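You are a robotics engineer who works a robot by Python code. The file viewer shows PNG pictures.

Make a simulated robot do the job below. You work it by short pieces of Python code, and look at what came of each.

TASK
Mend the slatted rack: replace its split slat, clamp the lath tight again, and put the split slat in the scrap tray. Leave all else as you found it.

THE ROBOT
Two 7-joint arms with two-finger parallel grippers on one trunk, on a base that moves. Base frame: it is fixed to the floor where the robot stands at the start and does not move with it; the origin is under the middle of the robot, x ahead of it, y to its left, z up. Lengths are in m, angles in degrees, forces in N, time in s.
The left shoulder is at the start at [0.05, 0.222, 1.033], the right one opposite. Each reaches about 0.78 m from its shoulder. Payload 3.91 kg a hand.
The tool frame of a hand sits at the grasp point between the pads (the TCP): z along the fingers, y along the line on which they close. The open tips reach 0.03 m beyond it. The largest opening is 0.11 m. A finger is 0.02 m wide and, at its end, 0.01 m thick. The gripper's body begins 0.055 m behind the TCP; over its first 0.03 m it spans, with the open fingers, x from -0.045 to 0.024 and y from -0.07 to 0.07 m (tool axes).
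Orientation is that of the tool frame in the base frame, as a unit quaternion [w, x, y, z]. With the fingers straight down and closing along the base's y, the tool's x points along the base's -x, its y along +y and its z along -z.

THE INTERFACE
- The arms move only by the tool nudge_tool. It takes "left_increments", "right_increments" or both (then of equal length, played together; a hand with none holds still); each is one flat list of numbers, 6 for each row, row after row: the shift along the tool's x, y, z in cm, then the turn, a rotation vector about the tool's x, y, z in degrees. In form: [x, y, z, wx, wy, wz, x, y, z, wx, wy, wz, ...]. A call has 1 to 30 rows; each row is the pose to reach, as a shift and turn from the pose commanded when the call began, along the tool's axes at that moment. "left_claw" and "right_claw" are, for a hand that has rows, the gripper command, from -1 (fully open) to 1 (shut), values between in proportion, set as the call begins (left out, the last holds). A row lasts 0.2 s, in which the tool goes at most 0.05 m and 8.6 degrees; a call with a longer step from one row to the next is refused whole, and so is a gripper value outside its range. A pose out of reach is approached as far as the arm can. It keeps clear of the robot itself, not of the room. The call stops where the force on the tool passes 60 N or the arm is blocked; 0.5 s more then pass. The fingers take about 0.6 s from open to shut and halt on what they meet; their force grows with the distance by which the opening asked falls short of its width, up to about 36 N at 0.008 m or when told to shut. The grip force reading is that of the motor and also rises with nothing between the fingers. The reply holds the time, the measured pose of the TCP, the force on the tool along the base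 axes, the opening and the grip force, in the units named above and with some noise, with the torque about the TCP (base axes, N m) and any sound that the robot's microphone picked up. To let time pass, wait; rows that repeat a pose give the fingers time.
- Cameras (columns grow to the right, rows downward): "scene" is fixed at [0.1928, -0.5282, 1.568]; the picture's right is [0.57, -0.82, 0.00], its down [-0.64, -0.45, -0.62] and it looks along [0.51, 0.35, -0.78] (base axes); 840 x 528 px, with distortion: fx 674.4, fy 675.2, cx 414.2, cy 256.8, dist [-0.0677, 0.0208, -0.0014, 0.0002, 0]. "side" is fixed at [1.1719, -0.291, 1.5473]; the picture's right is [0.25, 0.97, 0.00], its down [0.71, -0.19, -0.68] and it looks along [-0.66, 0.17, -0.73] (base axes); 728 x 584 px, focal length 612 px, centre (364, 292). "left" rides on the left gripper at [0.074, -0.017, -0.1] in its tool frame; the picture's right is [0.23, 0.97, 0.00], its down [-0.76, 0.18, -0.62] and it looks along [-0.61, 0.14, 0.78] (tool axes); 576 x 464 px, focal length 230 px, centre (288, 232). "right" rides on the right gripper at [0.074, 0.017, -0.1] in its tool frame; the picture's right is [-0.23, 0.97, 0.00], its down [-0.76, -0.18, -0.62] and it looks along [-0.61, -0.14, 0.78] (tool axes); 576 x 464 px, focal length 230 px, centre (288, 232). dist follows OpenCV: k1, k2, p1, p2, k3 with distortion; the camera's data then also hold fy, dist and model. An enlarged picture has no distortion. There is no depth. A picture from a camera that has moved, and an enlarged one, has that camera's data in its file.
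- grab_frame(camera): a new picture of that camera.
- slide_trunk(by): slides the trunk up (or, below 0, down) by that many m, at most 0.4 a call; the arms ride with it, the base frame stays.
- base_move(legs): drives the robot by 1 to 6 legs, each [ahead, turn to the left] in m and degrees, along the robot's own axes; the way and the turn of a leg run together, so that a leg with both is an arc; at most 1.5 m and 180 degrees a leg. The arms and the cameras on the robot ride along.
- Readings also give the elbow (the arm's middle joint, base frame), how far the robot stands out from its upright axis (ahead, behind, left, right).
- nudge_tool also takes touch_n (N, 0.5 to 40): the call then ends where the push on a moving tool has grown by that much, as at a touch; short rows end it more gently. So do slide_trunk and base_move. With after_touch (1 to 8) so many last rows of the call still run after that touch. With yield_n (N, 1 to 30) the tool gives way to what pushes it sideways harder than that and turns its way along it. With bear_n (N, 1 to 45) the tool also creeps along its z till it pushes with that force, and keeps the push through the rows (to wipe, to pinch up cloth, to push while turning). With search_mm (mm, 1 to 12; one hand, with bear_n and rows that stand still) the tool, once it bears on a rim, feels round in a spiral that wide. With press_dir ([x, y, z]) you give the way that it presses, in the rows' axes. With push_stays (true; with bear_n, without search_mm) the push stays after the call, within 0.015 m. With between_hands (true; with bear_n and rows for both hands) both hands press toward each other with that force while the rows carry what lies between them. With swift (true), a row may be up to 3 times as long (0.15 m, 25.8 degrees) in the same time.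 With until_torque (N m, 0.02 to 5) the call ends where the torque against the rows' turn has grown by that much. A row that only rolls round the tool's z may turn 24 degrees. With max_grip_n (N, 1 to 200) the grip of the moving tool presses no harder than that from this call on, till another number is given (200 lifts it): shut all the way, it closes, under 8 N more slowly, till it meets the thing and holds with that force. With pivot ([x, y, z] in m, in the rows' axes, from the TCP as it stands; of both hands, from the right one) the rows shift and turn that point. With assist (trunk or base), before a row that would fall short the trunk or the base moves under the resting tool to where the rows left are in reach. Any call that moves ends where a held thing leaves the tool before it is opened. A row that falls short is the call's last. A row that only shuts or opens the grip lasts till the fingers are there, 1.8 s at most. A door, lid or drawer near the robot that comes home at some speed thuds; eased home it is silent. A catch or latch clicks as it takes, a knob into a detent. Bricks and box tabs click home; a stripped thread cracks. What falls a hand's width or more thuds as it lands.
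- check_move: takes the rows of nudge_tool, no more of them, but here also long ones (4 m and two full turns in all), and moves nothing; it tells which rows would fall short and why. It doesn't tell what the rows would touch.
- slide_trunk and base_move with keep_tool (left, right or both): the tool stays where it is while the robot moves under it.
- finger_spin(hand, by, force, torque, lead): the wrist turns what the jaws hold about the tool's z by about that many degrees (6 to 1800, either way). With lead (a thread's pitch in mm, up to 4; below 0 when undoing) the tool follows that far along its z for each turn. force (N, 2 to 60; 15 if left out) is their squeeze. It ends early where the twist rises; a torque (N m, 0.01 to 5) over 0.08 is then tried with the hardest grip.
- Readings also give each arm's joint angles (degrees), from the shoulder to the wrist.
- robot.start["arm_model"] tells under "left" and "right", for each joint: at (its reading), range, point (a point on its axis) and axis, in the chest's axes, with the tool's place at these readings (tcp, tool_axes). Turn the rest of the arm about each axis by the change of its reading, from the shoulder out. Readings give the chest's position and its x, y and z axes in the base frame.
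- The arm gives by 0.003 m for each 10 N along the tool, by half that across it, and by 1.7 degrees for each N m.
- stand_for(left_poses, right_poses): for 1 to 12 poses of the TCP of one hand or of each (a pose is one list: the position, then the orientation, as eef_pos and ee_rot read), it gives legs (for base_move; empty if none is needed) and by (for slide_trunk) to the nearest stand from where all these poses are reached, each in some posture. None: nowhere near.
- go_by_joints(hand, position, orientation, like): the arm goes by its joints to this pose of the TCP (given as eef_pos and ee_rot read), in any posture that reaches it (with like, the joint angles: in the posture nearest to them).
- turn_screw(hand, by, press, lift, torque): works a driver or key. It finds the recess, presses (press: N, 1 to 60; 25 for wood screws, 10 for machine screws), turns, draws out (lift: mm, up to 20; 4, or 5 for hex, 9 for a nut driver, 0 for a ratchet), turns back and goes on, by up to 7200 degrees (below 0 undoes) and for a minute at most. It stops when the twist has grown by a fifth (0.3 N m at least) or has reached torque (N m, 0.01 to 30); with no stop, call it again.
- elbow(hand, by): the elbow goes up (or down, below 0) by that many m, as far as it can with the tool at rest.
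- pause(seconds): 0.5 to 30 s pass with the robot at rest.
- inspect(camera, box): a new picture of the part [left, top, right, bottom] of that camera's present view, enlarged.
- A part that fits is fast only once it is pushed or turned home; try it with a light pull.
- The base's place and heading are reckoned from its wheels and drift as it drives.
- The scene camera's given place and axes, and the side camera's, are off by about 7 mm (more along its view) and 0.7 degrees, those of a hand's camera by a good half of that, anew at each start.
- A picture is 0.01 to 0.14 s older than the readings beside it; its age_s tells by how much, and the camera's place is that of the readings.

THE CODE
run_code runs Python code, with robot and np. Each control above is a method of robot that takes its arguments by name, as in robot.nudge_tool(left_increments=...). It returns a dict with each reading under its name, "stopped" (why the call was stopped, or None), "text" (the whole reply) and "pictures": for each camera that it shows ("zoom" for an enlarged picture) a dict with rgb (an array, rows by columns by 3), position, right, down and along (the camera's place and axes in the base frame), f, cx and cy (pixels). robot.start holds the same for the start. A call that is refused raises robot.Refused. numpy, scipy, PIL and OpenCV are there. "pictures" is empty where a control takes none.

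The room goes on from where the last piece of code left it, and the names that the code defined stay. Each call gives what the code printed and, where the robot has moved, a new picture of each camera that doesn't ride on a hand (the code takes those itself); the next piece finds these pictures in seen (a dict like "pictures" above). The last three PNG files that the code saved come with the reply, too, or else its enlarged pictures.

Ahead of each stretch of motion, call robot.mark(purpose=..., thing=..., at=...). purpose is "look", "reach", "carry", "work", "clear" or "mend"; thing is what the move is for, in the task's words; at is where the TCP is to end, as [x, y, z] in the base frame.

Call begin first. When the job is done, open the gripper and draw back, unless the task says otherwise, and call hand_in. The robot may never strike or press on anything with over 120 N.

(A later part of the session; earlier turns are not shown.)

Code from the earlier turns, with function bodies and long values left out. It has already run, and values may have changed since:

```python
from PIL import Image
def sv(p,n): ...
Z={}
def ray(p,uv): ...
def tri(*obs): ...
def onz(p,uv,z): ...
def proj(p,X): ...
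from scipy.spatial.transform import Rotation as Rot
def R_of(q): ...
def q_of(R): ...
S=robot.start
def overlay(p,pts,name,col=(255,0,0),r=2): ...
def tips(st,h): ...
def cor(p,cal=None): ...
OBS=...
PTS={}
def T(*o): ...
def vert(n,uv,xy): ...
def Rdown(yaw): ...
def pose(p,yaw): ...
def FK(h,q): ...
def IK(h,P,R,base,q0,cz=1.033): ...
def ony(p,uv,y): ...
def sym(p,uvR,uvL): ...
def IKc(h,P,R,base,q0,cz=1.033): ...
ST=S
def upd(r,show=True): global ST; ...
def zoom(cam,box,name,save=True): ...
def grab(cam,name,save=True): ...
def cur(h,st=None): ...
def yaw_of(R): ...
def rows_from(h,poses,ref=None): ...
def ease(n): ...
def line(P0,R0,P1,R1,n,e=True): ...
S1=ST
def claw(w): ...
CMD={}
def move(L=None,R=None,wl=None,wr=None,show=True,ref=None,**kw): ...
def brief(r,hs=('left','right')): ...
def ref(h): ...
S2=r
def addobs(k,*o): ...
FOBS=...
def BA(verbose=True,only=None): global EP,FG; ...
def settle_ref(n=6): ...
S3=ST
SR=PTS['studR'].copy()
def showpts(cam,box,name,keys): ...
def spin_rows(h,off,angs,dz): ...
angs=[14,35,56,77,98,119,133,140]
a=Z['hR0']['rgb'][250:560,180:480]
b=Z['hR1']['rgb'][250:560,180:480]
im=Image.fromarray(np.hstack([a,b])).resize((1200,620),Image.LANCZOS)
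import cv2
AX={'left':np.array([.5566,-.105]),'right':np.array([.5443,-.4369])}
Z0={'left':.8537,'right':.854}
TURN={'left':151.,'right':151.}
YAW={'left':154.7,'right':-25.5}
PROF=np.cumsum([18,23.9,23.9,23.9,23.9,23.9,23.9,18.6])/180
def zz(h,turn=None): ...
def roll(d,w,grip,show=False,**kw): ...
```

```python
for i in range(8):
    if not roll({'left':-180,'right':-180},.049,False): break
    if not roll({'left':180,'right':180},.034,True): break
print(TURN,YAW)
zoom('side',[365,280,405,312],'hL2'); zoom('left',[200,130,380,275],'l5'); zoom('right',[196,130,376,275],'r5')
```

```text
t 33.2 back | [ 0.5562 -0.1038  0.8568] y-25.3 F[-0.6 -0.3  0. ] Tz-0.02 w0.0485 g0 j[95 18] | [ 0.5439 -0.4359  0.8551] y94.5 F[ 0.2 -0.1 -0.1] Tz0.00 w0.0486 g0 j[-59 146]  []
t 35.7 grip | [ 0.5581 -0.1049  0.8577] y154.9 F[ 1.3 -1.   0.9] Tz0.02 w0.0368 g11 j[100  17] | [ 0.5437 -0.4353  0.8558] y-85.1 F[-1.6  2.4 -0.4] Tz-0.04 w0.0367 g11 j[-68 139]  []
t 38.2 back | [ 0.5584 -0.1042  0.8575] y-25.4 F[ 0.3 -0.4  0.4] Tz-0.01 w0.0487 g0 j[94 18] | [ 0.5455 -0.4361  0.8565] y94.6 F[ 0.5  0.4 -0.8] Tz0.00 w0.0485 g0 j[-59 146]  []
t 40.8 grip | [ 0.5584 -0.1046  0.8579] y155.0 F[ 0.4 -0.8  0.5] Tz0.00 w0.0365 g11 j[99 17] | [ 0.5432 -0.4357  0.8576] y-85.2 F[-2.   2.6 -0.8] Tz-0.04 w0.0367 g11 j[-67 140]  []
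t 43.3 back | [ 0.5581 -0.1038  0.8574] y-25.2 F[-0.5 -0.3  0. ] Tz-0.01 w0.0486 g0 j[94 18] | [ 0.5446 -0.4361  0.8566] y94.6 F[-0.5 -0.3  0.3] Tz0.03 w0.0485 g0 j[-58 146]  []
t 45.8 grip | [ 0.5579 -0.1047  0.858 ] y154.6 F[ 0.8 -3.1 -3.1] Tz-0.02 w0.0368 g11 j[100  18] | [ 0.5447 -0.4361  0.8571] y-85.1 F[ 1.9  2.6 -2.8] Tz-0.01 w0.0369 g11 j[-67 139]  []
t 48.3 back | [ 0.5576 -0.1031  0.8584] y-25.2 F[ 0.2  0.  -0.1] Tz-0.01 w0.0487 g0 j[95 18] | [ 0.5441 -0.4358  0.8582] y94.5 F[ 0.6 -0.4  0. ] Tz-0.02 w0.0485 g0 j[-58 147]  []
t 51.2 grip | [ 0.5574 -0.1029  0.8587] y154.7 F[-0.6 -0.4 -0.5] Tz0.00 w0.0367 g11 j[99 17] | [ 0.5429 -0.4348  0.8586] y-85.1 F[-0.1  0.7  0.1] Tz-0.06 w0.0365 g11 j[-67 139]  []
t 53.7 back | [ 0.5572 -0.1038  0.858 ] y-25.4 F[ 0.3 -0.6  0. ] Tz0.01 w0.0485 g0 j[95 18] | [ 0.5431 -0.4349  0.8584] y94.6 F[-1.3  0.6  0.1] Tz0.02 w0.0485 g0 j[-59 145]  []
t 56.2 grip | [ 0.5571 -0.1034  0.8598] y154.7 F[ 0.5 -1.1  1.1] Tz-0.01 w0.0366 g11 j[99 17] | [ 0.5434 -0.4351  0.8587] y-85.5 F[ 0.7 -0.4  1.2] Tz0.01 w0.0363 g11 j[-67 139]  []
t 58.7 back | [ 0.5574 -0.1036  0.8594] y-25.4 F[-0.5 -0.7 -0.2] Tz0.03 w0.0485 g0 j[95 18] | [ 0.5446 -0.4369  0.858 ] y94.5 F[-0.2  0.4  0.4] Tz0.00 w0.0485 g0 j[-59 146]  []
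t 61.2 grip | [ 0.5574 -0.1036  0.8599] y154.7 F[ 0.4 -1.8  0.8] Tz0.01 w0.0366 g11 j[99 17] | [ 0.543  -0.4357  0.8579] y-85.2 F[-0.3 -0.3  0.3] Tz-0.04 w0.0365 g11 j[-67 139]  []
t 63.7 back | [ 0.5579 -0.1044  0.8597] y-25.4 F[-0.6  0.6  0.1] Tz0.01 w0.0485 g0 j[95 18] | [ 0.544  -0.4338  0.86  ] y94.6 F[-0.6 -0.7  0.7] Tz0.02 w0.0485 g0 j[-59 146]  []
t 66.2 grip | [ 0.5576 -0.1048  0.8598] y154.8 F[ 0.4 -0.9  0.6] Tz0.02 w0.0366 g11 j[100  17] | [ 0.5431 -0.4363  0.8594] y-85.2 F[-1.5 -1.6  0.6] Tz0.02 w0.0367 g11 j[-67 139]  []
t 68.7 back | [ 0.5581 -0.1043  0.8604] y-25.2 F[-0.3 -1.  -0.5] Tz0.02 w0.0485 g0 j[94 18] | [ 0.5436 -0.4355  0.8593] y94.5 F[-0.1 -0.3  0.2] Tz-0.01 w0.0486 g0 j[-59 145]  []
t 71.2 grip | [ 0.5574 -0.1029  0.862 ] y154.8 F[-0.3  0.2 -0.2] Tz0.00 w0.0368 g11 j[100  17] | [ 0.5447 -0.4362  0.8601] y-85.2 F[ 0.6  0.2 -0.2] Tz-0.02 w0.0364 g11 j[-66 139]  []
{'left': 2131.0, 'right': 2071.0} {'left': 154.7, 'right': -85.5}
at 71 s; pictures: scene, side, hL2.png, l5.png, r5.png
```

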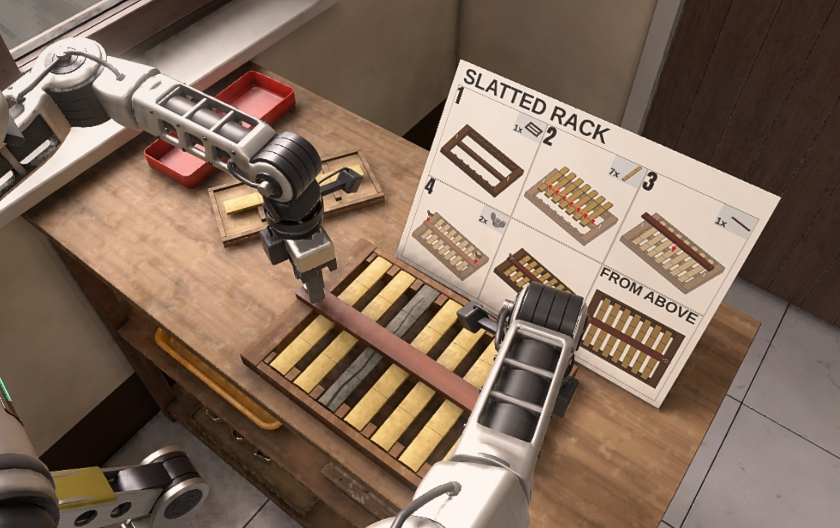

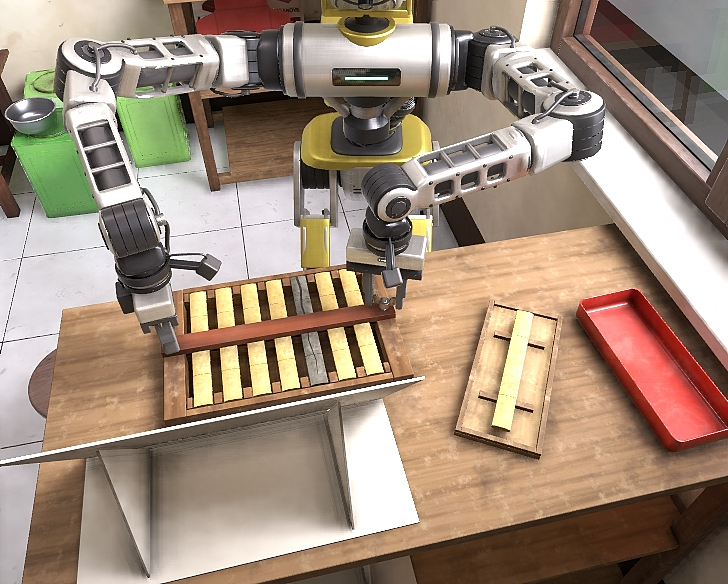

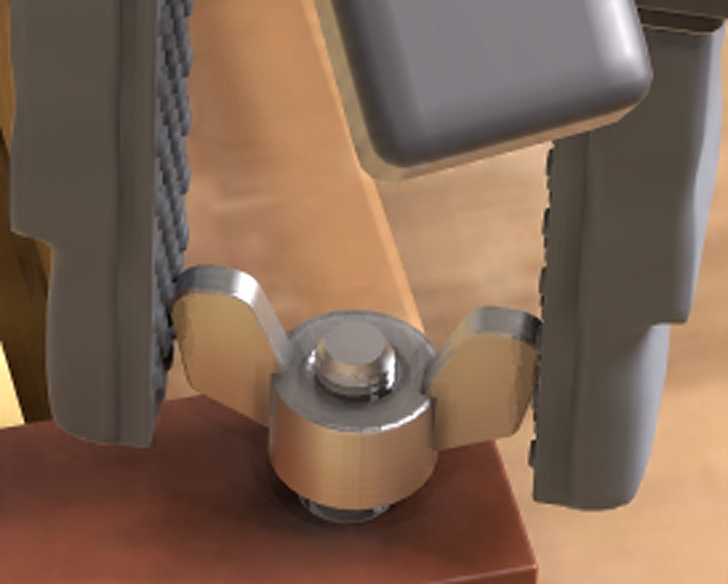

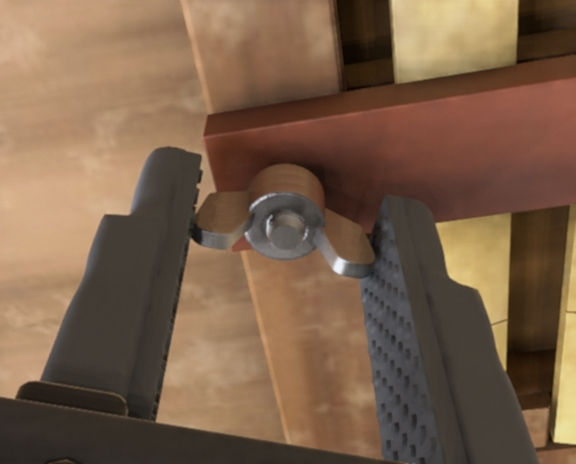

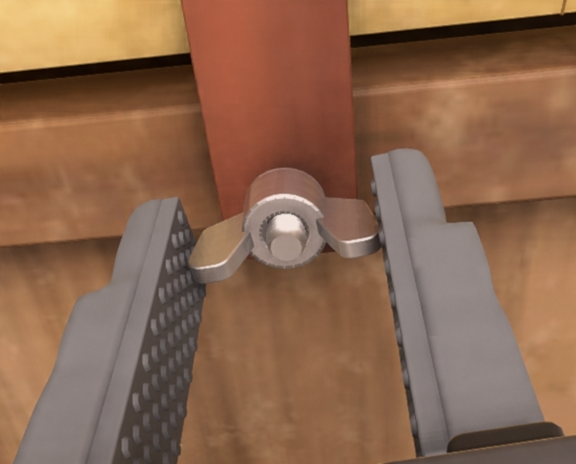

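```python
for i in range(8):
    if not roll({'left':-180,'right':-180},.049,False): break
    if not roll({'left':180,'right':180},.034,True): break
print(TURN,YAW)
zoom('side',[365,280,405,312],'hL2'); zoom('left',[200,130,380,275],'l5'); zoom('right',[196,130,376,275],'r5')
```

```text
t 73.8 back | [ 0.5577 -0.1026  0.8621] y-25.2 F[0.  0.4 0. ] Tz-0.01 w0.0486 g0 j[94 18] | [ 0.5449 -0.4358  0.86  ] y94.6 F[-0.8 -0.6  0.1] Tz0.00 w0.0484 g0 j[-58 146]  []
t 76.3 grip | [ 0.5575 -0.1031  0.862 ] y154.8 F[-0.1 -0.5  0.7] Tz-0.01 w0.0364 g11 j[99 18] | [ 0.5445 -0.4363  0.8603] y-85.2 F[-0.4  0.5  0.9] Tz0.00 w0.0366 g11 j[-67 139]  []
t 78.8 back | [ 0.5577 -0.1024  0.8624] y-25.2 F[ 0.  -0.6 -0.2] Tz-0.03 w0.0487 g0 j[94 18] | [ 0.5448 -0.4359  0.8605] y94.6 F[-0.2 -0.1  0.5] Tz0.04 w0.0487 g0 j[-57 147]  []
t 81.3 grip | [ 0.5582 -0.1038  0.8624] y154.8 F[-0.4 -0.3  0.4] Tz0.01 w0.0366 g11 j[99 17] | [ 0.5432 -0.4354  0.8628] y-85.4 F[ 0.3  0.1 -0.1] Tz-0.05 w0.0364 g11 j[-67 139]  []
t 83.8 back | [ 0.5575 -0.1023  0.8614] y-25.3 F[-0.5  0.1  0.5] Tz0.01 w0.0485 g0 j[95 18] | [ 0.5441 -0.4362  0.8629] y94.5 F[-0.4 -0.2  0.8] Tz0.03 w0.0487 g0 j[-58 146]  []
t 86.2 grip | [ 0.5579 -0.1023  0.8618] y154.9 F[ 3.  -0.6 -0.3] Tz-0.01 w0.0365 g10 j[99 17] | [ 0.5444 -0.436   0.8629] y-85.2 F[-0.2  0.8  0.3] Tz0.01 w0.0368 g10 j[-68 139]  []
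t 88.7 back | [ 0.5578 -0.1022  0.8619] y-25.4 F[ 0.4  0.1 -0.4] Tz0.04 w0.0485 g0 j[94 18] | [ 0.5446 -0.4364  0.8628] y94.2 F[ 0.1  0.2 -0.3] Tz-0.01 w0.0487 g0 j[-58 146]  []
t 91.2 grip | [ 0.5573 -0.1042  0.8646] y154.6 F[-0.3  0.  -0.7] Tz-0.03 w0.0367 g11 j[99 17] | [ 0.5441 -0.4357  0.8633] y-85.1 F[ 0.4 -0.2  0.5] Tz0.00 w0.0365 g11 j[-68 139]  []
t 93.7 back | [ 0.5581 -0.1037  0.8639] y-25.7 F[ 0.   0.  -0.4] Tz0.01 w0.0486 g0 j[95 18] | [ 0.5445 -0.4361  0.8631] y94.5 F[-0.4  0.7  0. ] Tz-0.03 w0.0485 g0 j[-58 146]  []
t 96.2 grip | [ 0.5585 -0.1048  0.864 ] y154.9 F[ 0.8  0.5 -0.2] Tz-0.02 w0.0366 g11 j[99 17] | [ 0.5445 -0.4361  0.8631] y-85.4 F[-0.7  0.6 -0.4] Tz-0.02 w0.0369 g11 j[-66 139]  []
t 98.7 back | [ 0.5561 -0.1047  0.865 ] y-25.7 F[0.  0.  0.1] Tz0.01 w0.0485 g0 j[94 18] | [ 0.5438 -0.4369  0.8643] y94.6 F[0.6 0.3 0.6] Tz0.01 w0.0487 g0 j[-57 147]  []
t 101.2 grip | [ 0.5573 -0.1035  0.8651] y155.0 F[-0.3  0.   0.3] Tz-0.03 w0.0367 g10 j[99 18] | [ 0.5435 -0.4362  0.865 ] y-85.1 F[-0.3 -0.3  0.1] Tz0.00 w0.0367 g11 j[-66 139]  []
t 103.8 back | [ 0.5571 -0.1038  0.865 ] y-25.4 F[-0.4  0.  -0.9] Tz-0.01 w0.0489 g0 j[94 18] | [ 0.5433 -0.4365  0.8648] y94.6 F[-0.4  0.1 -0.1] Tz-0.03 w0.0482 g0 j[-58 146]  []
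t 106.7 grip | [ 0.5571 -0.1033  0.8655] y154.6 F[0.3 0.4 0.6] Tz0.04 w0.0366 g11 j[99 18] | [ 0.5439 -0.4363  0.8648] y-85.2 F[ 0.2 -0.9  0.9] Tz-0.03 w0.0366 g11 j[-65 140]  []
t 109.2 back | [ 0.5561 -0.1038  0.8654] y-25.2 F[ 0.   0.1 -0.4] Tz0.01 w0.0484 g0 j[95 18] | [ 0.5438 -0.4365  0.8649] y94.5 F[ 0.2  0.5 -0.4] Tz0.02 w0.0484 g0 j[-58 146]  []
t 111.8 grip | [ 0.5567 -0.1046  0.865 ] y154.9 F[1.5 0.  0.1] Tz0.00 w0.0364 g11 j[99 18] | [ 0.543  -0.4354  0.8658] y-85.1 F[ 0.1 -0.2 -0.2] Tz0.05 w0.0366 g11 j[-65 140]  []
{'left': 3571.0, 'right': 3511.0} {'left': 154.7, 'right': -85.5}
at 112 s; pictures: scene, side, hL2.png, l5.png, r5.png
```

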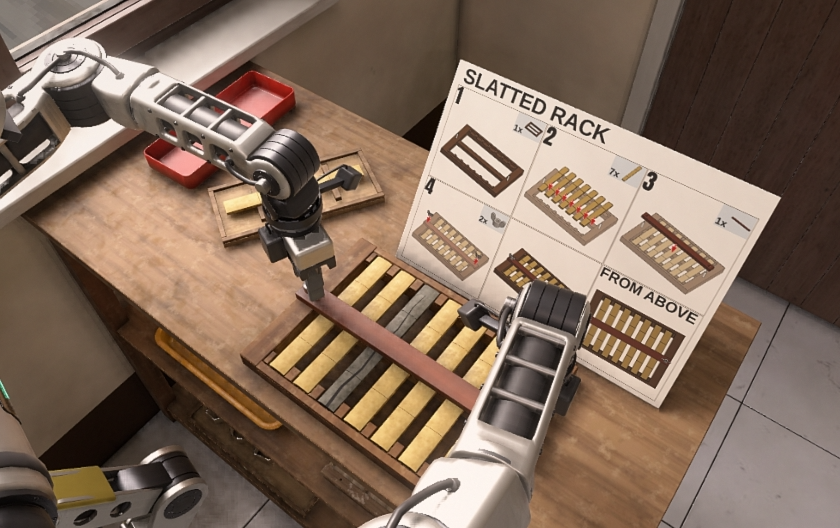

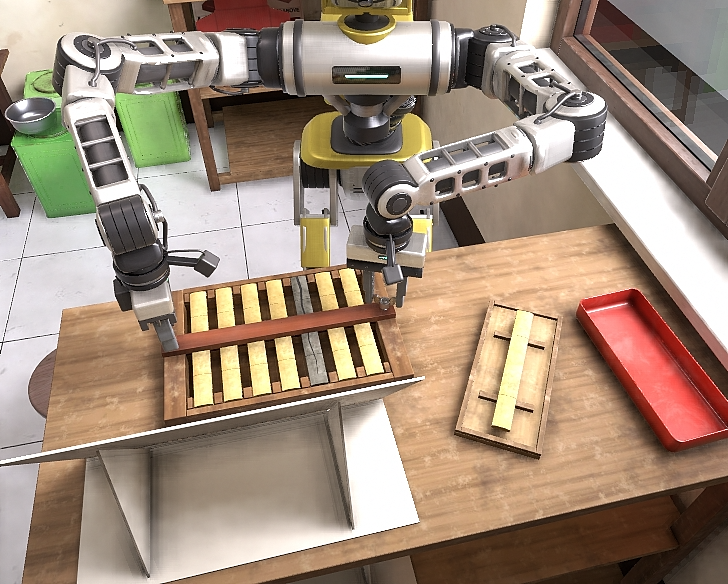

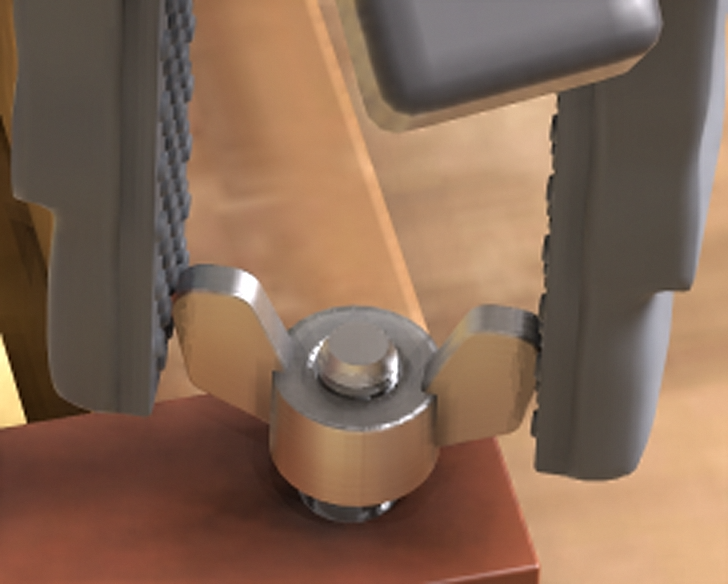

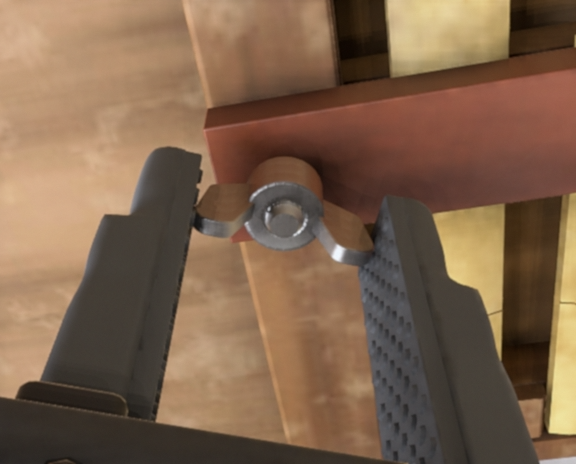

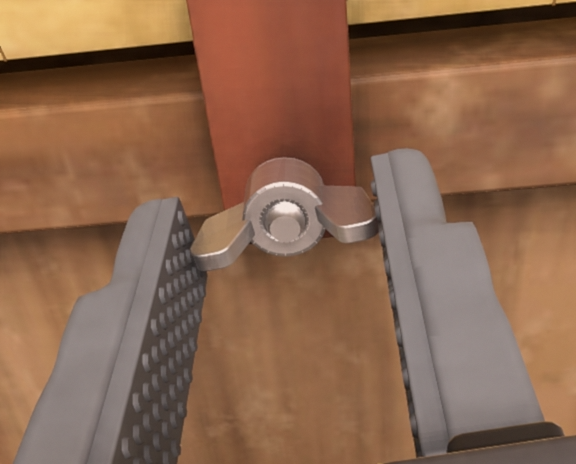

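```python
CMD['left']=(np.array([.5574,-.1037,.8659]),CMD['left'][1]); CMD['right']=(np.array([.544,-.436,.866]),CMD['right'][1])
AX={'left':np.array([.5574,-.1037]),'right':np.array([.544,-.436])}
C=np.r_[(AX['left']+AX['right'])/2,0]; U=np.r_[AX['left']-AX['right'],0]; U/=np.linalg.norm(U); V=np.array([U[1],-U[0],0]); RY=np.degrees(np.arctan2(V[1],V[0]))
def RK(s,u,z): return C+s*V+u*U+np.array([0,0,z])
print(C,U,RY)
def path(h,P1,yaw0,yaw1,n,zmid,up=0.25,lead=0.15):
    P0=ref(h)[0]; out=[]
    for k in range(1,n+1):
        t=k/n; sm=lambda x:(lambda y:3*y*y-2*y**3)(np.clip(x,0,1))
        P=P0+(np.array(P1)-P0)*sm((t-lead)/(1-lead))
        P[2]=P0[2]+(zmid-P0[2])*sm(t/up)+(P1[2]-zmid)*sm((t-0.6)/0.4)
        out.append((P,Rdown(yaw0+(yaw1-yaw0)*t)))
    return out
L=[ref('left')]+path('left',RK(-.036,.042,.856),154.7,RY,23,.892,lead=.2)
R=[ref('right')]+path('right',RK(0,-.108,.862),-85.5,RY-270,23,.892,lead=.2)
print(robot.check_move(left_increments=rows_from('left',L+[(RK(-.036,.042,.827),Rdown(RY)),(RK(-.19,.042,.837),Rdown(RY))],CMD['left']),right_increments=rows_from('right',R+[(RK(0,-.108,.838),Rdown(RY-270)),(RK(0,-.108,.851),Rdown(RY-270))],CMD['right']))['text'])
base=(0.109,-0.0135,-15.1)
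for z in(.838,.851):
  for cz in (1.033,1.0): print(z,cz,IKc('right',RK(0,-.108,z),Rdown(RY-270),base,np.array([-60,144,40,80,-55,66,100.]),cz))
```

```text
[ 0.5507 -0.2698  0.    ] [0.0403 0.9992 0.    ] -2.309201613172471
right hand would fall short: row 24, 25, 26 (row 24: joint 1, 7 at its end (1 is at the shoulder); short by 0.001 m and 74.0 degrees; another posture of the arm reaches the last pose; with assist the robot looks for a place from which the rows are in reach)
0.838 1.033 (array([-64., 145.,  47.,  84., -64.,  67., 112.]), array([ 0.28, -0.45,  1.13]), np.float64(4.2))
0.838 1.0 (array([-62., 145.,  50.,  82., -63.,  72., 112.]), array([ 0.28, -0.45,  1.11]), np.float64(0.0))
0.851 1.033 (array([-64., 145.,  49.,  82., -64.,  70., 112.]), array([ 0.28, -0.45,  1.13]), np.float64(0.5))
0.851 1.0 (array([-61., 145.,  50.,  82., -62.,  74., 111.]), array([ 0.28, -0.45,  1.11]), np.float64(0.0))
at 112 s; pictures: scene, side
```

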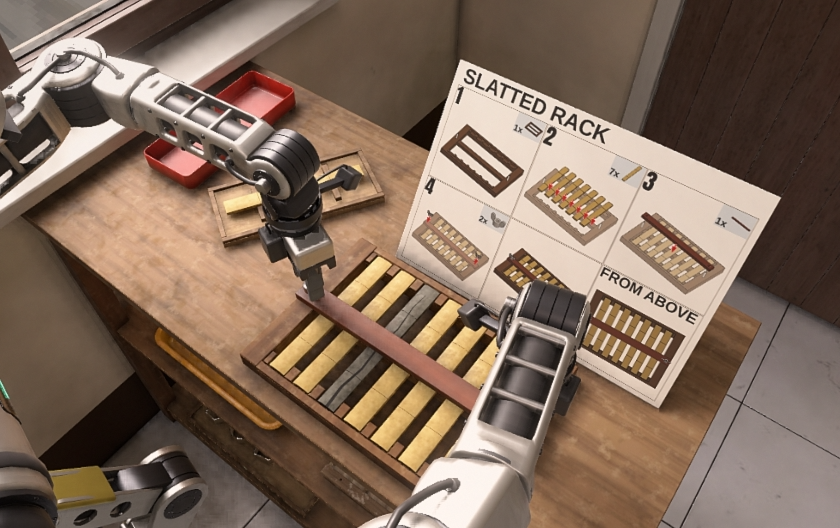

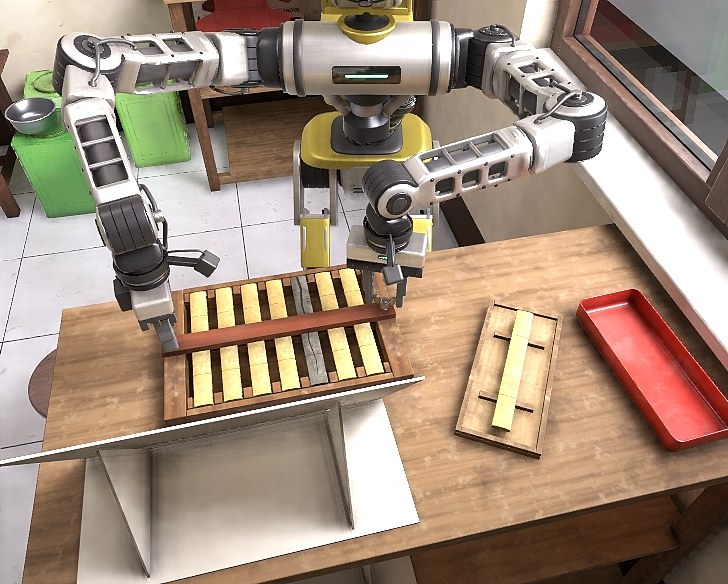

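```python
def rows_from(h,poses,ref=None):
    P0,R0=ref if ref is not None else cur(h); out=[]; prev=np.zeros(3)
    for P,R in poses:
        rv=Rot.from_matrix(R0.T@R).as_rotvec(degrees=True); a=np.linalg.norm(rv)
        if a>90:
            alt=rv-360*rv/a
            if np.linalg.norm(alt-prev)<np.linalg.norm(rv-prev): rv=alt
        prev=rv
        out+=list(R0.T@(np.array(P)-P0)*100)+list(rv)
    return [float(round(x,4)) for x in out]
def lean(axis,deg): return Rot.from_rotvec(np.array(axis)*np.radians(deg)).as_matrix()
RLATH=lean(V,10)@Rdown(RY-270)
print(RLATH)
def lathP(ztip,u=-.097): return RK(0,u,ztip)-0.03*RLATH[:,2]
R=path('right',lathP(.830),-85.5,RY-270,24,.892,lead=.2)
R=[ref('right')]+[(P,lean(V,10*np.clip((k/23-.3)/.7,0,1))@M) for k,(P,M) in enumerate(R)]
L=[ref('left')]+path('left',RK(-.036,.042,.856),154.7,RY,24,.892,lead=.2)
print(robot.check_move(left_increments=rows_from('left',L+[(RK(-.036,.042,.827),Rdown(RY)),(RK(-.19,.042,.837),Rdown(RY))],CMD['left']),right_increments=rows_from('right',R+[(lathP(.808),RLATH),(lathP(.821),RLATH)],CMD['right']))['text'])
print(IKc('right',lathP(.808),RLATH,base,np.array([-60,144,40,80,-55,66,100.])))
print(np.array([p for p,_ in L]).round(3)); print(np.array([p for p,_ in R]).round(3))
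```

```text
[[-0.0397 -0.9992  0.007 ]
 [-0.984   0.0403  0.1735]
 [-0.1736  0.     -0.9848]]
every row is in reach
(array([-64., 145.,  44.,  80., -51.,  64., 102.]), array([ 0.28, -0.46,  1.13]), np.float64(0.0))
[[ 0.557 -0.104  0.866]
 [ 0.557 -0.104  0.868]
 [ 0.557 -0.104  0.873]
 [ 0.557 -0.104  0.879]
 [ 0.557 -0.104  0.885]
 [ 0.557 -0.104  0.89 ]
 [ 0.557 -0.105  0.892]
 [ 0.556 -0.108  0.892]
 [ 0.554 -0.113  0.892]
 [ 0.552 -0.119  0.892]
 [ 0.55  -0.126  0.892]
 [ 0.547 -0.134  0.892]
 [ 0.544 -0.143  0.892]
 [ 0.541 -0.152  0.892]
 [ 0.538 -0.161  0.892]
 [ 0.535 -0.171  0.892]
 [ 0.532 -0.18   0.889]
 [ 0.529 -0.189  0.886]
 [ 0.526 -0.198  0.881]
 [ 0.523 -0.206  0.875]
 [ 0.521 -0.213  0.87 ]
 [ 0.519 -0.218  0.864]
 [ 0.518 -0.223  0.86 ]
 [ 0.517 -0.225  0.857]
 [ 0.516 -0.226  0.856]]
[[ 0.544 -0.436  0.866]
 [ 0.544 -0.436  0.868]
 [ 0.544 -0.436  0.873]
 [ 0.544 -0.436  0.879]
 [ 0.544 -0.436  0.885]
 [ 0.544 -0.436  0.89 ]
 [ 0.544 -0.435  0.892]
 [ 0.544 -0.434  0.892]
 [ 0.544 -0.431  0.892]
 [ 0.544 -0.428  0.892]
 [ 0.544 -0.424  0.892]
 [ 0.545 -0.42   0.892]
 [ 0.545 -0.416  0.892]
 [ 0.545 -0.411  0.892]
 [ 0.545 -0.406  0.892]
 [ 0.545 -0.401  0.892]
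 [ 0.546 -0.396  0.89 ]
 [ 0.546 -0.391  0.886]
 [ 0.546 -0.387  0.882]
 [ 0.546 -0.383  0.877]
 [ 0.546 -0.379  0.872]
 [ 0.546 -0.376  0.867]
 [ 0.547 -0.374  0.863]
 [ 0.547 -0.372  0.861]
 [ 0.547 -0.372  0.86 ]]
at 112 s; pictures: scene, side
```

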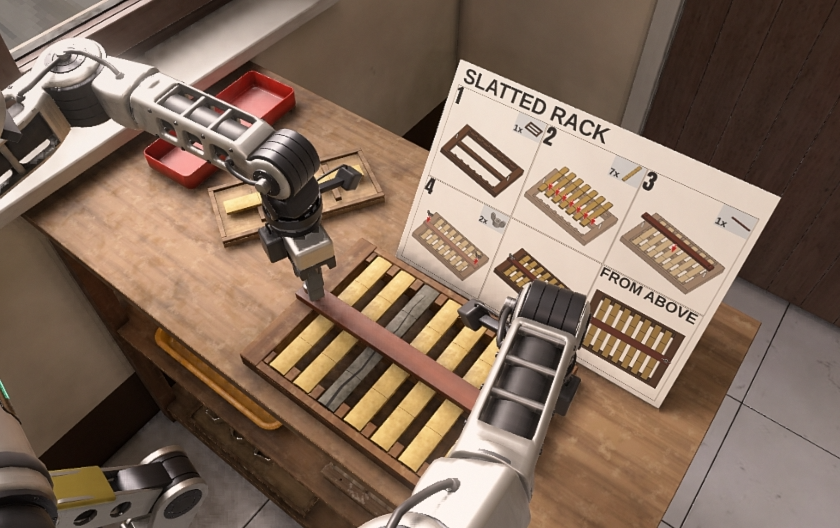

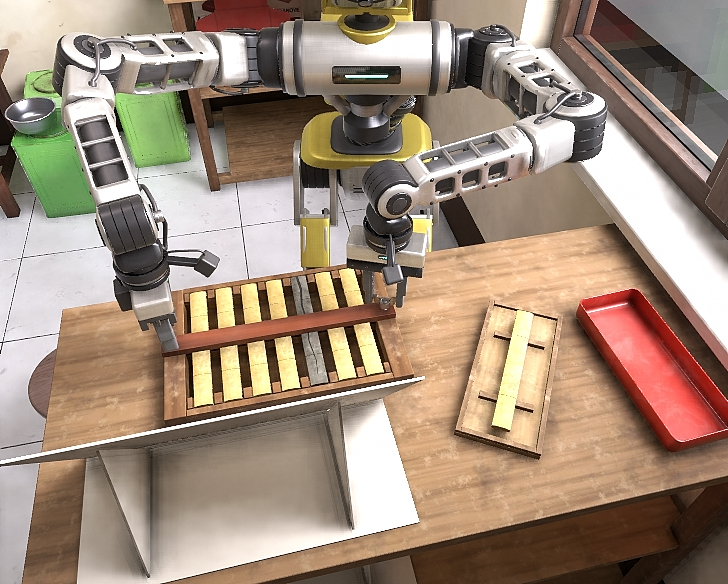

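```python
robot.mark(purpose='reach',thing='lath and split slat',at=[float(x) for x in RK(-.036,.042,.856)])
r=move(L,R,wl=.049,wr=.049)
S5=r
zoom('left',[130,0,450,290],'l6'); zoom('right',[150,60,430,290],'r6'); zoom('side',[140,250,420,430],'s6')
```

```text
t 117.5 stopped None ["left joints allow a turn about the tool's z of: [70.0, -270.0]", "right joints allow a turn about the tool's z of: [70.0, -270.0]"] chest [0.1097, -0.0137, 1.0342]
  left [ 0.517  -0.2262  0.8568] yaw -2.4 z [-0.    -0.006] F [-1.5, 0.7, -0.4] T [-0.03, 0.01, 0.01] w 0.0486 g 0.1 q [94, -6, -92, 66, -86, 89, -95]
  right [ 0.5461 -0.3699  0.8602] yaw 87.5 z [0.009 0.166] F [0.5, -0.2, 0.1] T [0.02, -0.02, 0.0] w 0.0484 g 0.0 q [-59, 147, 40, 80, -46, 64, 101]
at 117 s; pictures: scene, side, l6.png, r6.png, s6.png
```

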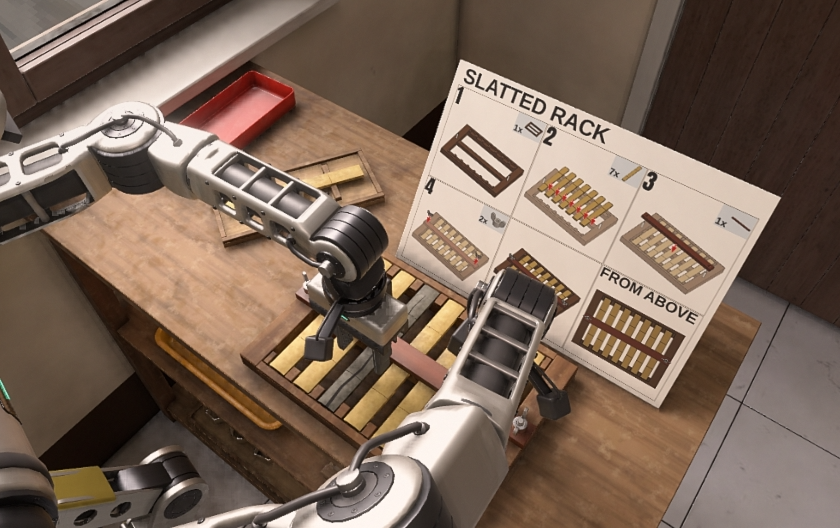

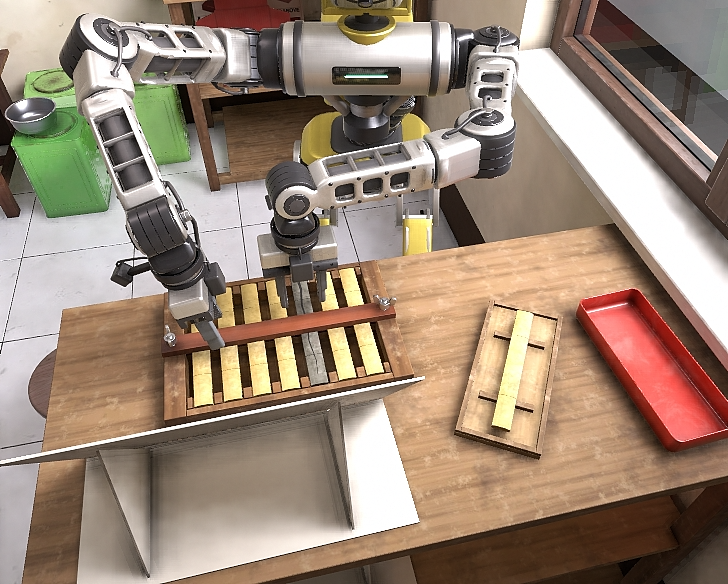

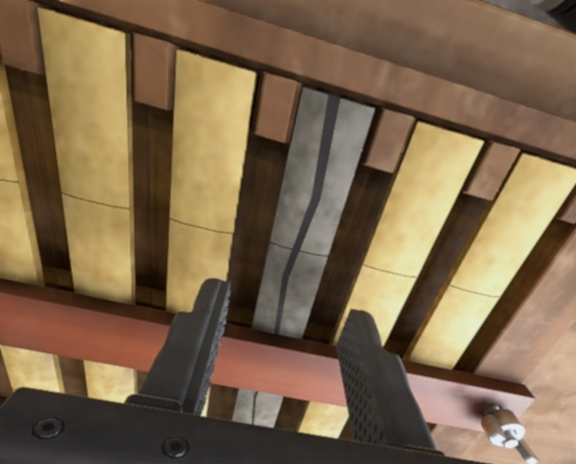

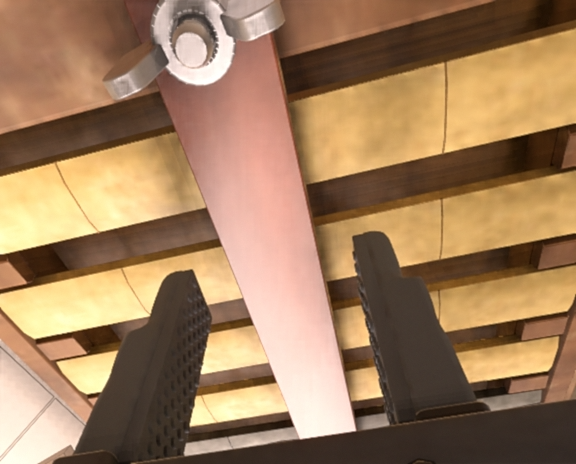

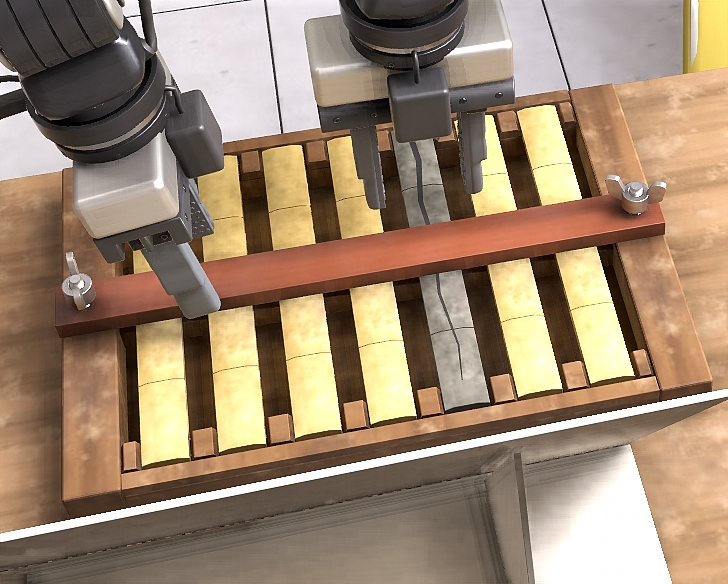

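```python
def toRK(X): d=np.array(X)-C; return np.array([d@V,d@U,X[2]])
def fing(n,h,uvs,st=None):
    P,R=cur(h,st); out=[]
    for uv in uvs:
        o,d=ray(cor(Z[n]),uv); o=R.T@(o-P); d=R.T@d; out.append(o+d*(0.0304-o[2])/d[2])
    return np.array(out)
print('fingers L',fing('l6','left',[(231,282),(351,309)]),'R',fing('r6','right',[(193,269),(352,236)]))
print('TCP L',toRK(cur('left')[0]),'cmd',toRK(CMD['left'][0])); print('TCP R',toRK(cur('right')[0]),'cmd',toRK(CMD['right'][0]))
p=cor(Z['l6'])
for a,b in [((302,87),(375,107)),((270,243),(329,257)),((251,327),(303,338))]:
    A=toRK(onz(p,a,.8043)); B=toRK(onz(p,b,.8043)); print('slat',A,B,(A+B)/2)
for uv in [(262,73),(254,134),(289,142),(300,82),(382,109),(364,165),(392,172),(415,117)]: print('spacer',toRK(onz(p,uv,.8035)))
print('lath L',[toRK(onz(p,uv,.8178)) for uv in [(0,293),(280,347),(535,398)]])
p=cor(Z['r6'])
for uv in [(157,85),(200,190),(299,438),(272,40),(309,200),(354,430)]: print('lath R',toRK(onz(p,uv,.8178)))
print('studR',toRK(onz(p,(192,52),.8393)))
print([ (k,toRK(PTS[k]).round(4)) for k in ['s3n+','s3n-','s3f+','s3f-','lathLn','lathLf','lathRn','lathRf']])
```

```text
fingers L [[ 0.0092 -0.0252  0.0304]
 [ 0.0086  0.0255  0.0304]] R [[ 0.0145 -0.0239  0.0304]
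 [ 0.0145  0.0261  0.0304]]
TCP L [-0.0354  0.0423  0.8568] cmd [-0.036  0.042  0.856]
TCP R [-0.0006 -0.1002  0.8602] cmd [-0.     -0.1022  0.8595]
slat [-0.1104  0.0294  0.8043] [-0.1109  0.0558  0.8043] [-0.1107  0.0426  0.8043]
slat [-0.0556  0.0296  0.8043] [-0.0556  0.0563  0.8043] [-0.0556  0.043   0.8043]
slat [-0.0119  0.029   0.8043] [-0.0115  0.0562  0.8043] [-0.0117  0.0426  0.8043]
spacer [-0.1109  0.0153  0.8035]
spacer [-0.0932  0.0158  0.8035]
spacer [-0.0937  0.0289  0.8035]
spacer [-0.1116  0.0284  0.8035]
spacer [-0.1109  0.0585  0.8035]
spacer [-0.093   0.0586  0.8035]
spacer [-0.0932  0.0701  0.8035]
spacer [-0.1115  0.0709  0.8035]
lath L [array([-0.0121, -0.0804,  0.8178]), array([-0.0125,  0.0441,  0.8178]), array([-0.0117,  0.1841,  0.8178])]
lath R [ 0.0149 -0.1584  0.8178]
lath R [ 0.0146 -0.1292  0.8178]
lath R [0.0146 0.0171 0.8178]
lath R [-0.0151 -0.1612  0.8178]
lath R [-0.0159 -0.1182  0.8178]
lath R [-0.0144  0.0172  0.8178]
studR [-0.0004 -0.1684  0.8393]
[('s3n+', array([-0.0573,  0.054 ,  0.8038])), ('s3n-', array([-0.0575,  0.0286,  0.8041])), ('s3f+', array([0.0586, 0.054 , 0.8049])), ('s3f-', array([0.0586, 0.0287, 0.8048])), ('lathLn', array([-0.0135,  0.1816,  0.8168])), ('lathLf', array([0.0155, 0.1815, 0.8177])), ('lathRn', array([-0.014 , -0.1825,  0.8182])), ('lathRf', array([ 0.0154, -0.1828,  0.818 ]))]
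at 117 s; pictures: none, as the robot has not moved
```

```python
for n,h,st in [('left0','left',S),('l1','left',S1),('l2','left',S2),('l3','left',S3),('l6','left',S5),('right0','right',S),('r2','right',S2),('r3','right',S3),('r6','right',S5)]:
    P,R=cur(h,st); p=Z[n]; print(n,R.T@(p['position']-P),R.T@p['along'],R.T@p['right'])
def tips2(st,h):
    P,R=cur(h,st); w=st[h+'_gripper_width']/2+.001
    return [P+R@np.array([x,s*w,0.0304]) for s in(-1,1) for x in(-.0098,.0098)]
p=zoom('right',[220,150,370,250],'r7',False); overlay(cor(p),tips2(ST,'right'),'r7.png',col=(0,255,0))
p=zoom('left',[220,150,370,250],'l7',False); overlay(cor(p),tips2(ST,'left'),'l7.png',col=(0,255,0))
p=zoom('side',[190,270,350,370],'s7',False); overlay(cor(p),tips2(ST,'left')+tips2(ST,'right'),'s7.png',col=(0,255,0))
```

```text
left0 [ 0.074  -0.0174 -0.1006] [-0.6059  0.1428  0.7826] [ 0.2271  0.9739 -0.0018]
l1 [ 0.0722 -0.0182 -0.1002] [-0.6068  0.1398  0.7824] [0.2257 0.9742 0.0009]
l2 [ 0.0752 -0.0187 -0.1006] [-0.6071  0.1396  0.7823] [0.2265 0.974  0.0019]
l3 [ 0.0735 -0.0172 -0.1015] [-0.6082  0.1389  0.7816] [0.2235 0.9748 0.0006]
l6 [ 0.074  -0.0185 -0.1008] [-0.6072  0.1445  0.7813] [ 0.2278  0.9737 -0.0032]
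right0 [ 0.073   0.0169 -0.1004] [-0.6083 -0.142   0.7809] [-0.2267  0.974   0.0006]
r2 [ 0.0733  0.0173 -0.1003] [-0.6071 -0.1426  0.7818] [-0.2288  0.9735 -0.0001]
r3 [ 0.0737  0.0176 -0.1002] [-0.6083 -0.1408  0.7811] [-0.2284  0.9736 -0.0025]
r6 [ 0.0773  0.018  -0.0993] [-0.607  -0.1413  0.7821] [-0.2272  0.9739 -0.0002]
at 117 s; pictures: r7.png, l7.png, s7.png
```

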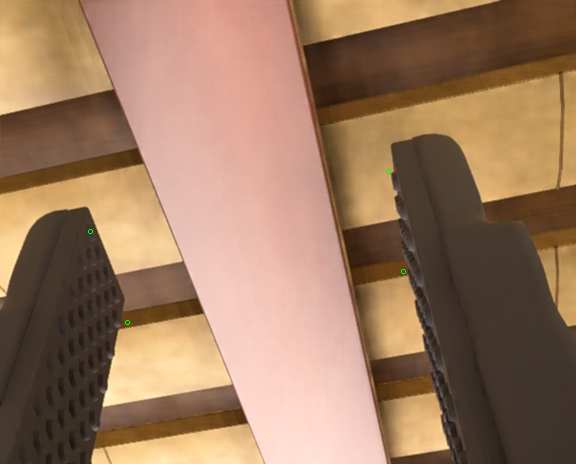

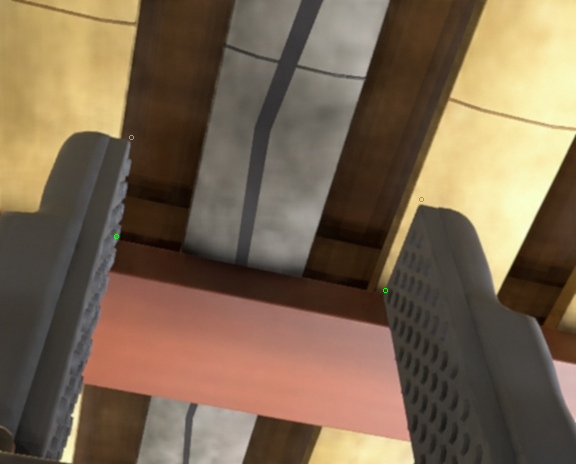

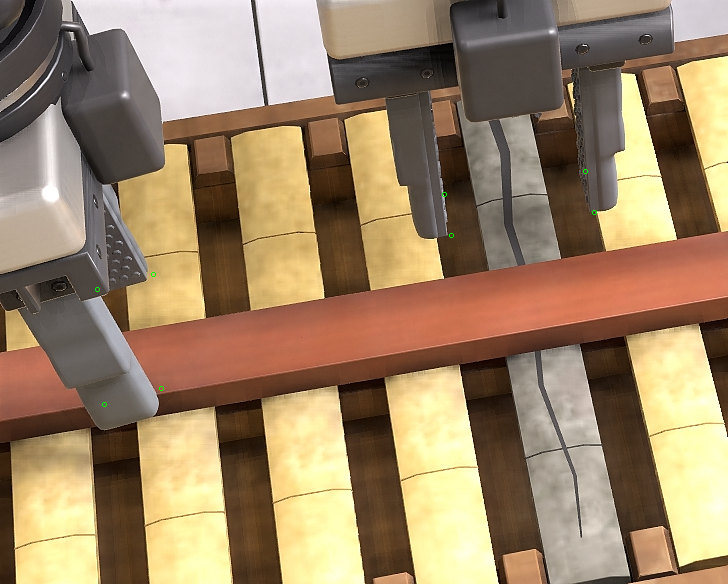

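```python
def mount(h):
    s=1 if h=='left' else -1
    al=np.array([-.6073,s*.1412,.7818]); al/=np.linalg.norm(al); ri=np.array([s*.2265,.974,0]); ri-=al*(ri@al); ri/=np.linalg.norm(ri)
    return np.array([.0736,-s*.0175,-.1005]), np.array([ri,np.cross(al,ri),al]).T
def tcp_pic(p):
    o,M=mount(p['cam']); W=np.array([p['right'],p['down'],p['along']]).T
    R=Rot.from_matrix(W@M.T).as_matrix(); return np.array(p['position'])-R@o,R
def tcp(h): return tcp_pic(grab(h,'_t',False))
for st,ns in [(S,['left0','right0']),(S1,['l1']),(S2,['l2','r2']),(S3,['l3','r3']),(S5,['l6','r6'])]:
    for n in ns:
        P,R=tcp_pic(Z[n]); h=Z[n]['cam']; print(n,P,P-st[h+'_eef_pos'],round(yaw_of(R),2),R[:,2]); st[h+'_eef_pos']=list(P); st[h+'_ee_rot']=q_of(R)
for n in('l4','r4','l5','r5'): P,R=tcp_pic(Z[n]); print(n,P,round(yaw_of(R),2))
FOBS+=[('l7',130,142,'left',S5,1,-1),('l7',419,205,'left',S5,1,1),('l7',384,293,'left',S5,-1,1),('r7',88,208,'right',S5,1,-1),('r7',124,300,'right',S5,-1,-1),('r7',391,143,'right',S5,1,1),
       ('s7',445,236,'left',S5,-1,-1),('s7',590,212,'left',S5,-1,1)]
addobs('n3-',('l7',224,45),('s7',476,207)); addobs('n3+',('l7',367,78),('s7',547,195))
addobs('n2-',('l7',451,98),('l6',363,265),('s6',478,176))
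addobs('n4+',('l7',137,23),('l6',233,233),('s6',383,195),('r6',440,325)); OBS['n4+'].pop()
addobs('n7+',('r6',97,232),('s6',185,378)); addobs('n7-',('r6',56,160),('s6',138,385))
addobs('stR',('r6',192,52),('s6',78,285))
BA(only=['studL','studR','s3n+','s3n-','n3-','n3+','n2-','n4+','n7+','n7-','s7f+','s7f-','stR','lathLn','lathLf','lathRf','lathRn','frFL','frNL','frFR','frNR','newN-','newN+','newF-','newF+'])
for h in('left','right'): print(h,toRK(tcp(h)[0]),toRK(CMD[h][0]))
for k in ['n3-','n3+','n2-','n4+','n7+','n7-','stR']: print(k,toRK(PTS[k]))
```

```text
left0 [0.465  0.0028 1.017 ] [-0.0006  0.0003 -0.    ] 0.04 [-0.0017 -0.0005 -1.    ]
right0 [ 0.3154 -0.3431  1.0232] [ 0.0007 -0.0008 -0.    ] -0.12 [-0.0007 -0.001  -1.    ]
l1 [ 0.5594 -0.1342  1.0171] [ 0.0011 -0.0012 -0.0004] -15.11 [-0.001  -0.0009 -1.    ]
l2 [ 0.5565 -0.1039  0.8849] [-0.0015 -0.0015  0.0001] 3.78 [-0.0021 -0.0041 -1.    ]
r2 [ 0.545  -0.4351  0.8857] [-0.0003  0.0004 -0.0002] -176.81 [-0.0022  0.0019 -1.    ]
l3 [ 0.5566 -0.1063  0.8544] [0.0002 0.0001 0.001 ] 3.61 [ 0.0044  0.0037 -1.    ]
r3 [ 0.5436 -0.4369  0.8541] [-0.     -0.0002 -0.0002] -176.67 [-0.0015 -0.0002 -1.    ]
l6 [ 0.5166 -0.2268  0.8572] [-0.0004 -0.0006  0.0004] -2.33 [ 0.     -0.0028 -1.    ]
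r6 [ 0.5455 -0.3733  0.8583] [-0.0006 -0.0034 -0.0019] 87.43 [ 0.0089  0.1658 -0.9861]
l4 [ 0.5583 -0.1035  0.8549] 14.43
r4 [ 0.5438 -0.4367  0.8543] -165.76
l5 [ 0.5566 -0.104   0.8665] 154.88
r5 [ 0.5438 -0.4362  0.8665] -85.05
side [-5.4504 -1.8    -6.0433] [-0.0526 -0.2088  0.0189]
scene [ 5.236  -2.8905  4.486 ] [ 0.0767 -0.2198  0.1247]
left [-0.4172  0.6724 -5.1281] [ 0.0307  0.0613 -0.3071]
right [ 0.7737 -2.075   1.0187] [-0.3931  0.3683 -0.3153]
fg [-0.0004  0.001   0.0007] ep [ 0.0011 -0.0004 -0.0034]
studR [ 0.5442 -0.4363  0.8389] [0.0005 0.0003 0.0013]
studL [ 0.5572 -0.1051  0.8391] [0.0003 0.0003 0.0012]
lathRf [ 0.5583 -0.4528  0.8177] [0.0004 0.0003 0.0013]
lathRn [ 0.529  -0.4514  0.818 ] [0.0005 0.0004 0.0014]
lathLf [ 0.5724 -0.0896  0.8174] [0.0004 0.0003 0.0013]
lathLn [ 0.5434 -0.0886  0.8168] [0.0006 0.0005 0.0016]
frFL [ 0.6817 -0.0942  0.8032] [0.0006 0.0005 0.0014]
frNL [ 0.433  -0.0843  0.803 ] [0.0009 0.0008 0.0017]
frNR [ 0.42   -0.4467  0.8042] [0.0005 0.0004 0.0014]
frFR [ 0.6673 -0.456   0.8044] [0.0007 0.0005 0.0015]
s7f+ [ 0.6041 -0.3859  0.8037] [0.0006 0.0004 0.0015]
s7f- [ 0.603  -0.4114  0.8046] [0.0006 0.0004 0.0015]
s3n+ [ 0.495  -0.2139  0.8041] [0.0005 0.0005 0.0015]
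s3n- [ 0.4939 -0.2393  0.8043] [0.0005 0.0004 0.0014]
newN- [0.6042 0.1065 0.803 ] [0.0008 0.001  0.0017]
newN+ [0.6175 0.1272 0.8029] [0.0008 0.0011 0.0017]
newF- [ 0.7907 -0.0159  0.8022] [0.0009 0.0008 0.0017]
newF+ [0.8039 0.0047 0.8021] [0.001  0.0012 0.002 ]
n3- [ 0.4949 -0.239   0.8049] [0.0004 0.0005 0.0014]
n3+ [ 0.4957 -0.2125  0.805 ] [0.0004 0.0006 0.0015]
n2- [ 0.4956 -0.1966  0.8073] [0.0006 0.0006 0.0018]
n4+ [ 0.4941 -0.2542  0.8047] [0.0005 0.0004 0.0016]
n7+ [ 0.6047 -0.3869  0.8043] [0.0009 0.001  0.0018]
n7- [ 0.6024 -0.4133  0.8044] [0.0008 0.0007 0.0017]
stR [ 0.5452 -0.4362  0.8341] [0.0005 0.0005 0.0016]
rms 0.6600419926190789 [(('frNL', 'lA'), -3.0), (('n3-', 's7'), 1.9), (('n3+', 's7'), 2.8), (('n2-', 's6'), -5.3), (('n4+', 's6'), -2.0), (('Fleft', 's2L'), -1.9), (('Fleft', 's7'), 2.9), (('Fleft', 's7'), 2.3)]
left [-0.0359  0.0417  0.8572] [-0.036  0.042  0.856]
right [-0.001  -0.1036  0.8583] [-0.     -0.1022  0.8595]
n3- [-0.057   0.0286  0.8049]
n3+ [-0.0572  0.0551  0.805 ]
n2- [-0.058   0.071   0.8073]
n4+ [-0.0572  0.0133  0.8047]
n7+ [ 0.0586 -0.1148  0.8043]
n7- [ 0.0575 -0.1412  0.8044]
stR [ 0.0013 -0.1664  0.8341]
at 117 s; pictures: none, as the robot has not moved
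```

```python
def rebase(hs=('left','right')):
    for h in hs: CMD[h]=tcp(h)
def rep(hs=('left','right')):
    for h in hs:
        P,R=tcp(h); c=CMD.get(h)
        print('  true',h,toRK(P),'yaw %.2f'%(yaw_of(R)-RY),'z',np.round([R[:,2]@V,R[:,2]@U],4),'cmd',toRK(c[0]) if c else None)
robot.mark(purpose='reach',thing='lath and split slat',at=[float(x) for x in RK(-.036,.042,.828)])
ts=[.08,.22,.4,.62,.82,.95,1]
Pl=ref('left')[0]; Pr=ref('right')[0]; Tl=RK(-.036,.0422,.828); Tr=lathP(.809)+.0005*V
L=[(Pl+(Tl-Pl)*t,Rdown(RY)) for t in ts]; R=[(Pr+(Tr-Pr)*t,RLATH) for t in ts]
r=move(L,R,wl=.032,wr=.042,touch_n=6); rep()
zoom('left',[200,120,380,265],'l8'); zoom('right',[200,130,380,275],'r8'); zoom('side',[190,270,350,370],'s8')
```

```text
t 119.3 stopped None ["left joints allow a turn about the tool's z of: [70.0, -270.0]", "right joints allow a turn about the tool's z of: [70.0, -270.0]"] chest [0.1099, -0.0133, 1.0338]
  left [ 0.5168 -0.2261  0.8285] yaw -2.4 z [-0.    -0.004] F [-0.5, 0.3, -0.6] T [0.0, 0.0, 0.02] w 0.0314 g 0.1 q [91, -6, -94, 67, -87, 86, -95]
  right [ 0.5473 -0.3731  0.8371] yaw 88.0 z [0.007 0.165] F [0.6, -0.1, -1.2] T [0.03, 0.01, 0.0] w 0.0416 g 0.0 q [-62, 147, 41, 80, -48, 62, 101]
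  true left [-0.036   0.0447  0.8293] yaw -0.13 z [ 0.0003 -0.004 ] cmd [-0.036   0.0422  0.828 ]
  true right [ 0.0005 -0.1034  0.8375] yaw 90.33 z [-0.0017  0.166 ] cmd [ 0.0005 -0.1022  0.8385]
at 119 s; pictures: scene, side, l8.png, r8.png, s8.png
```

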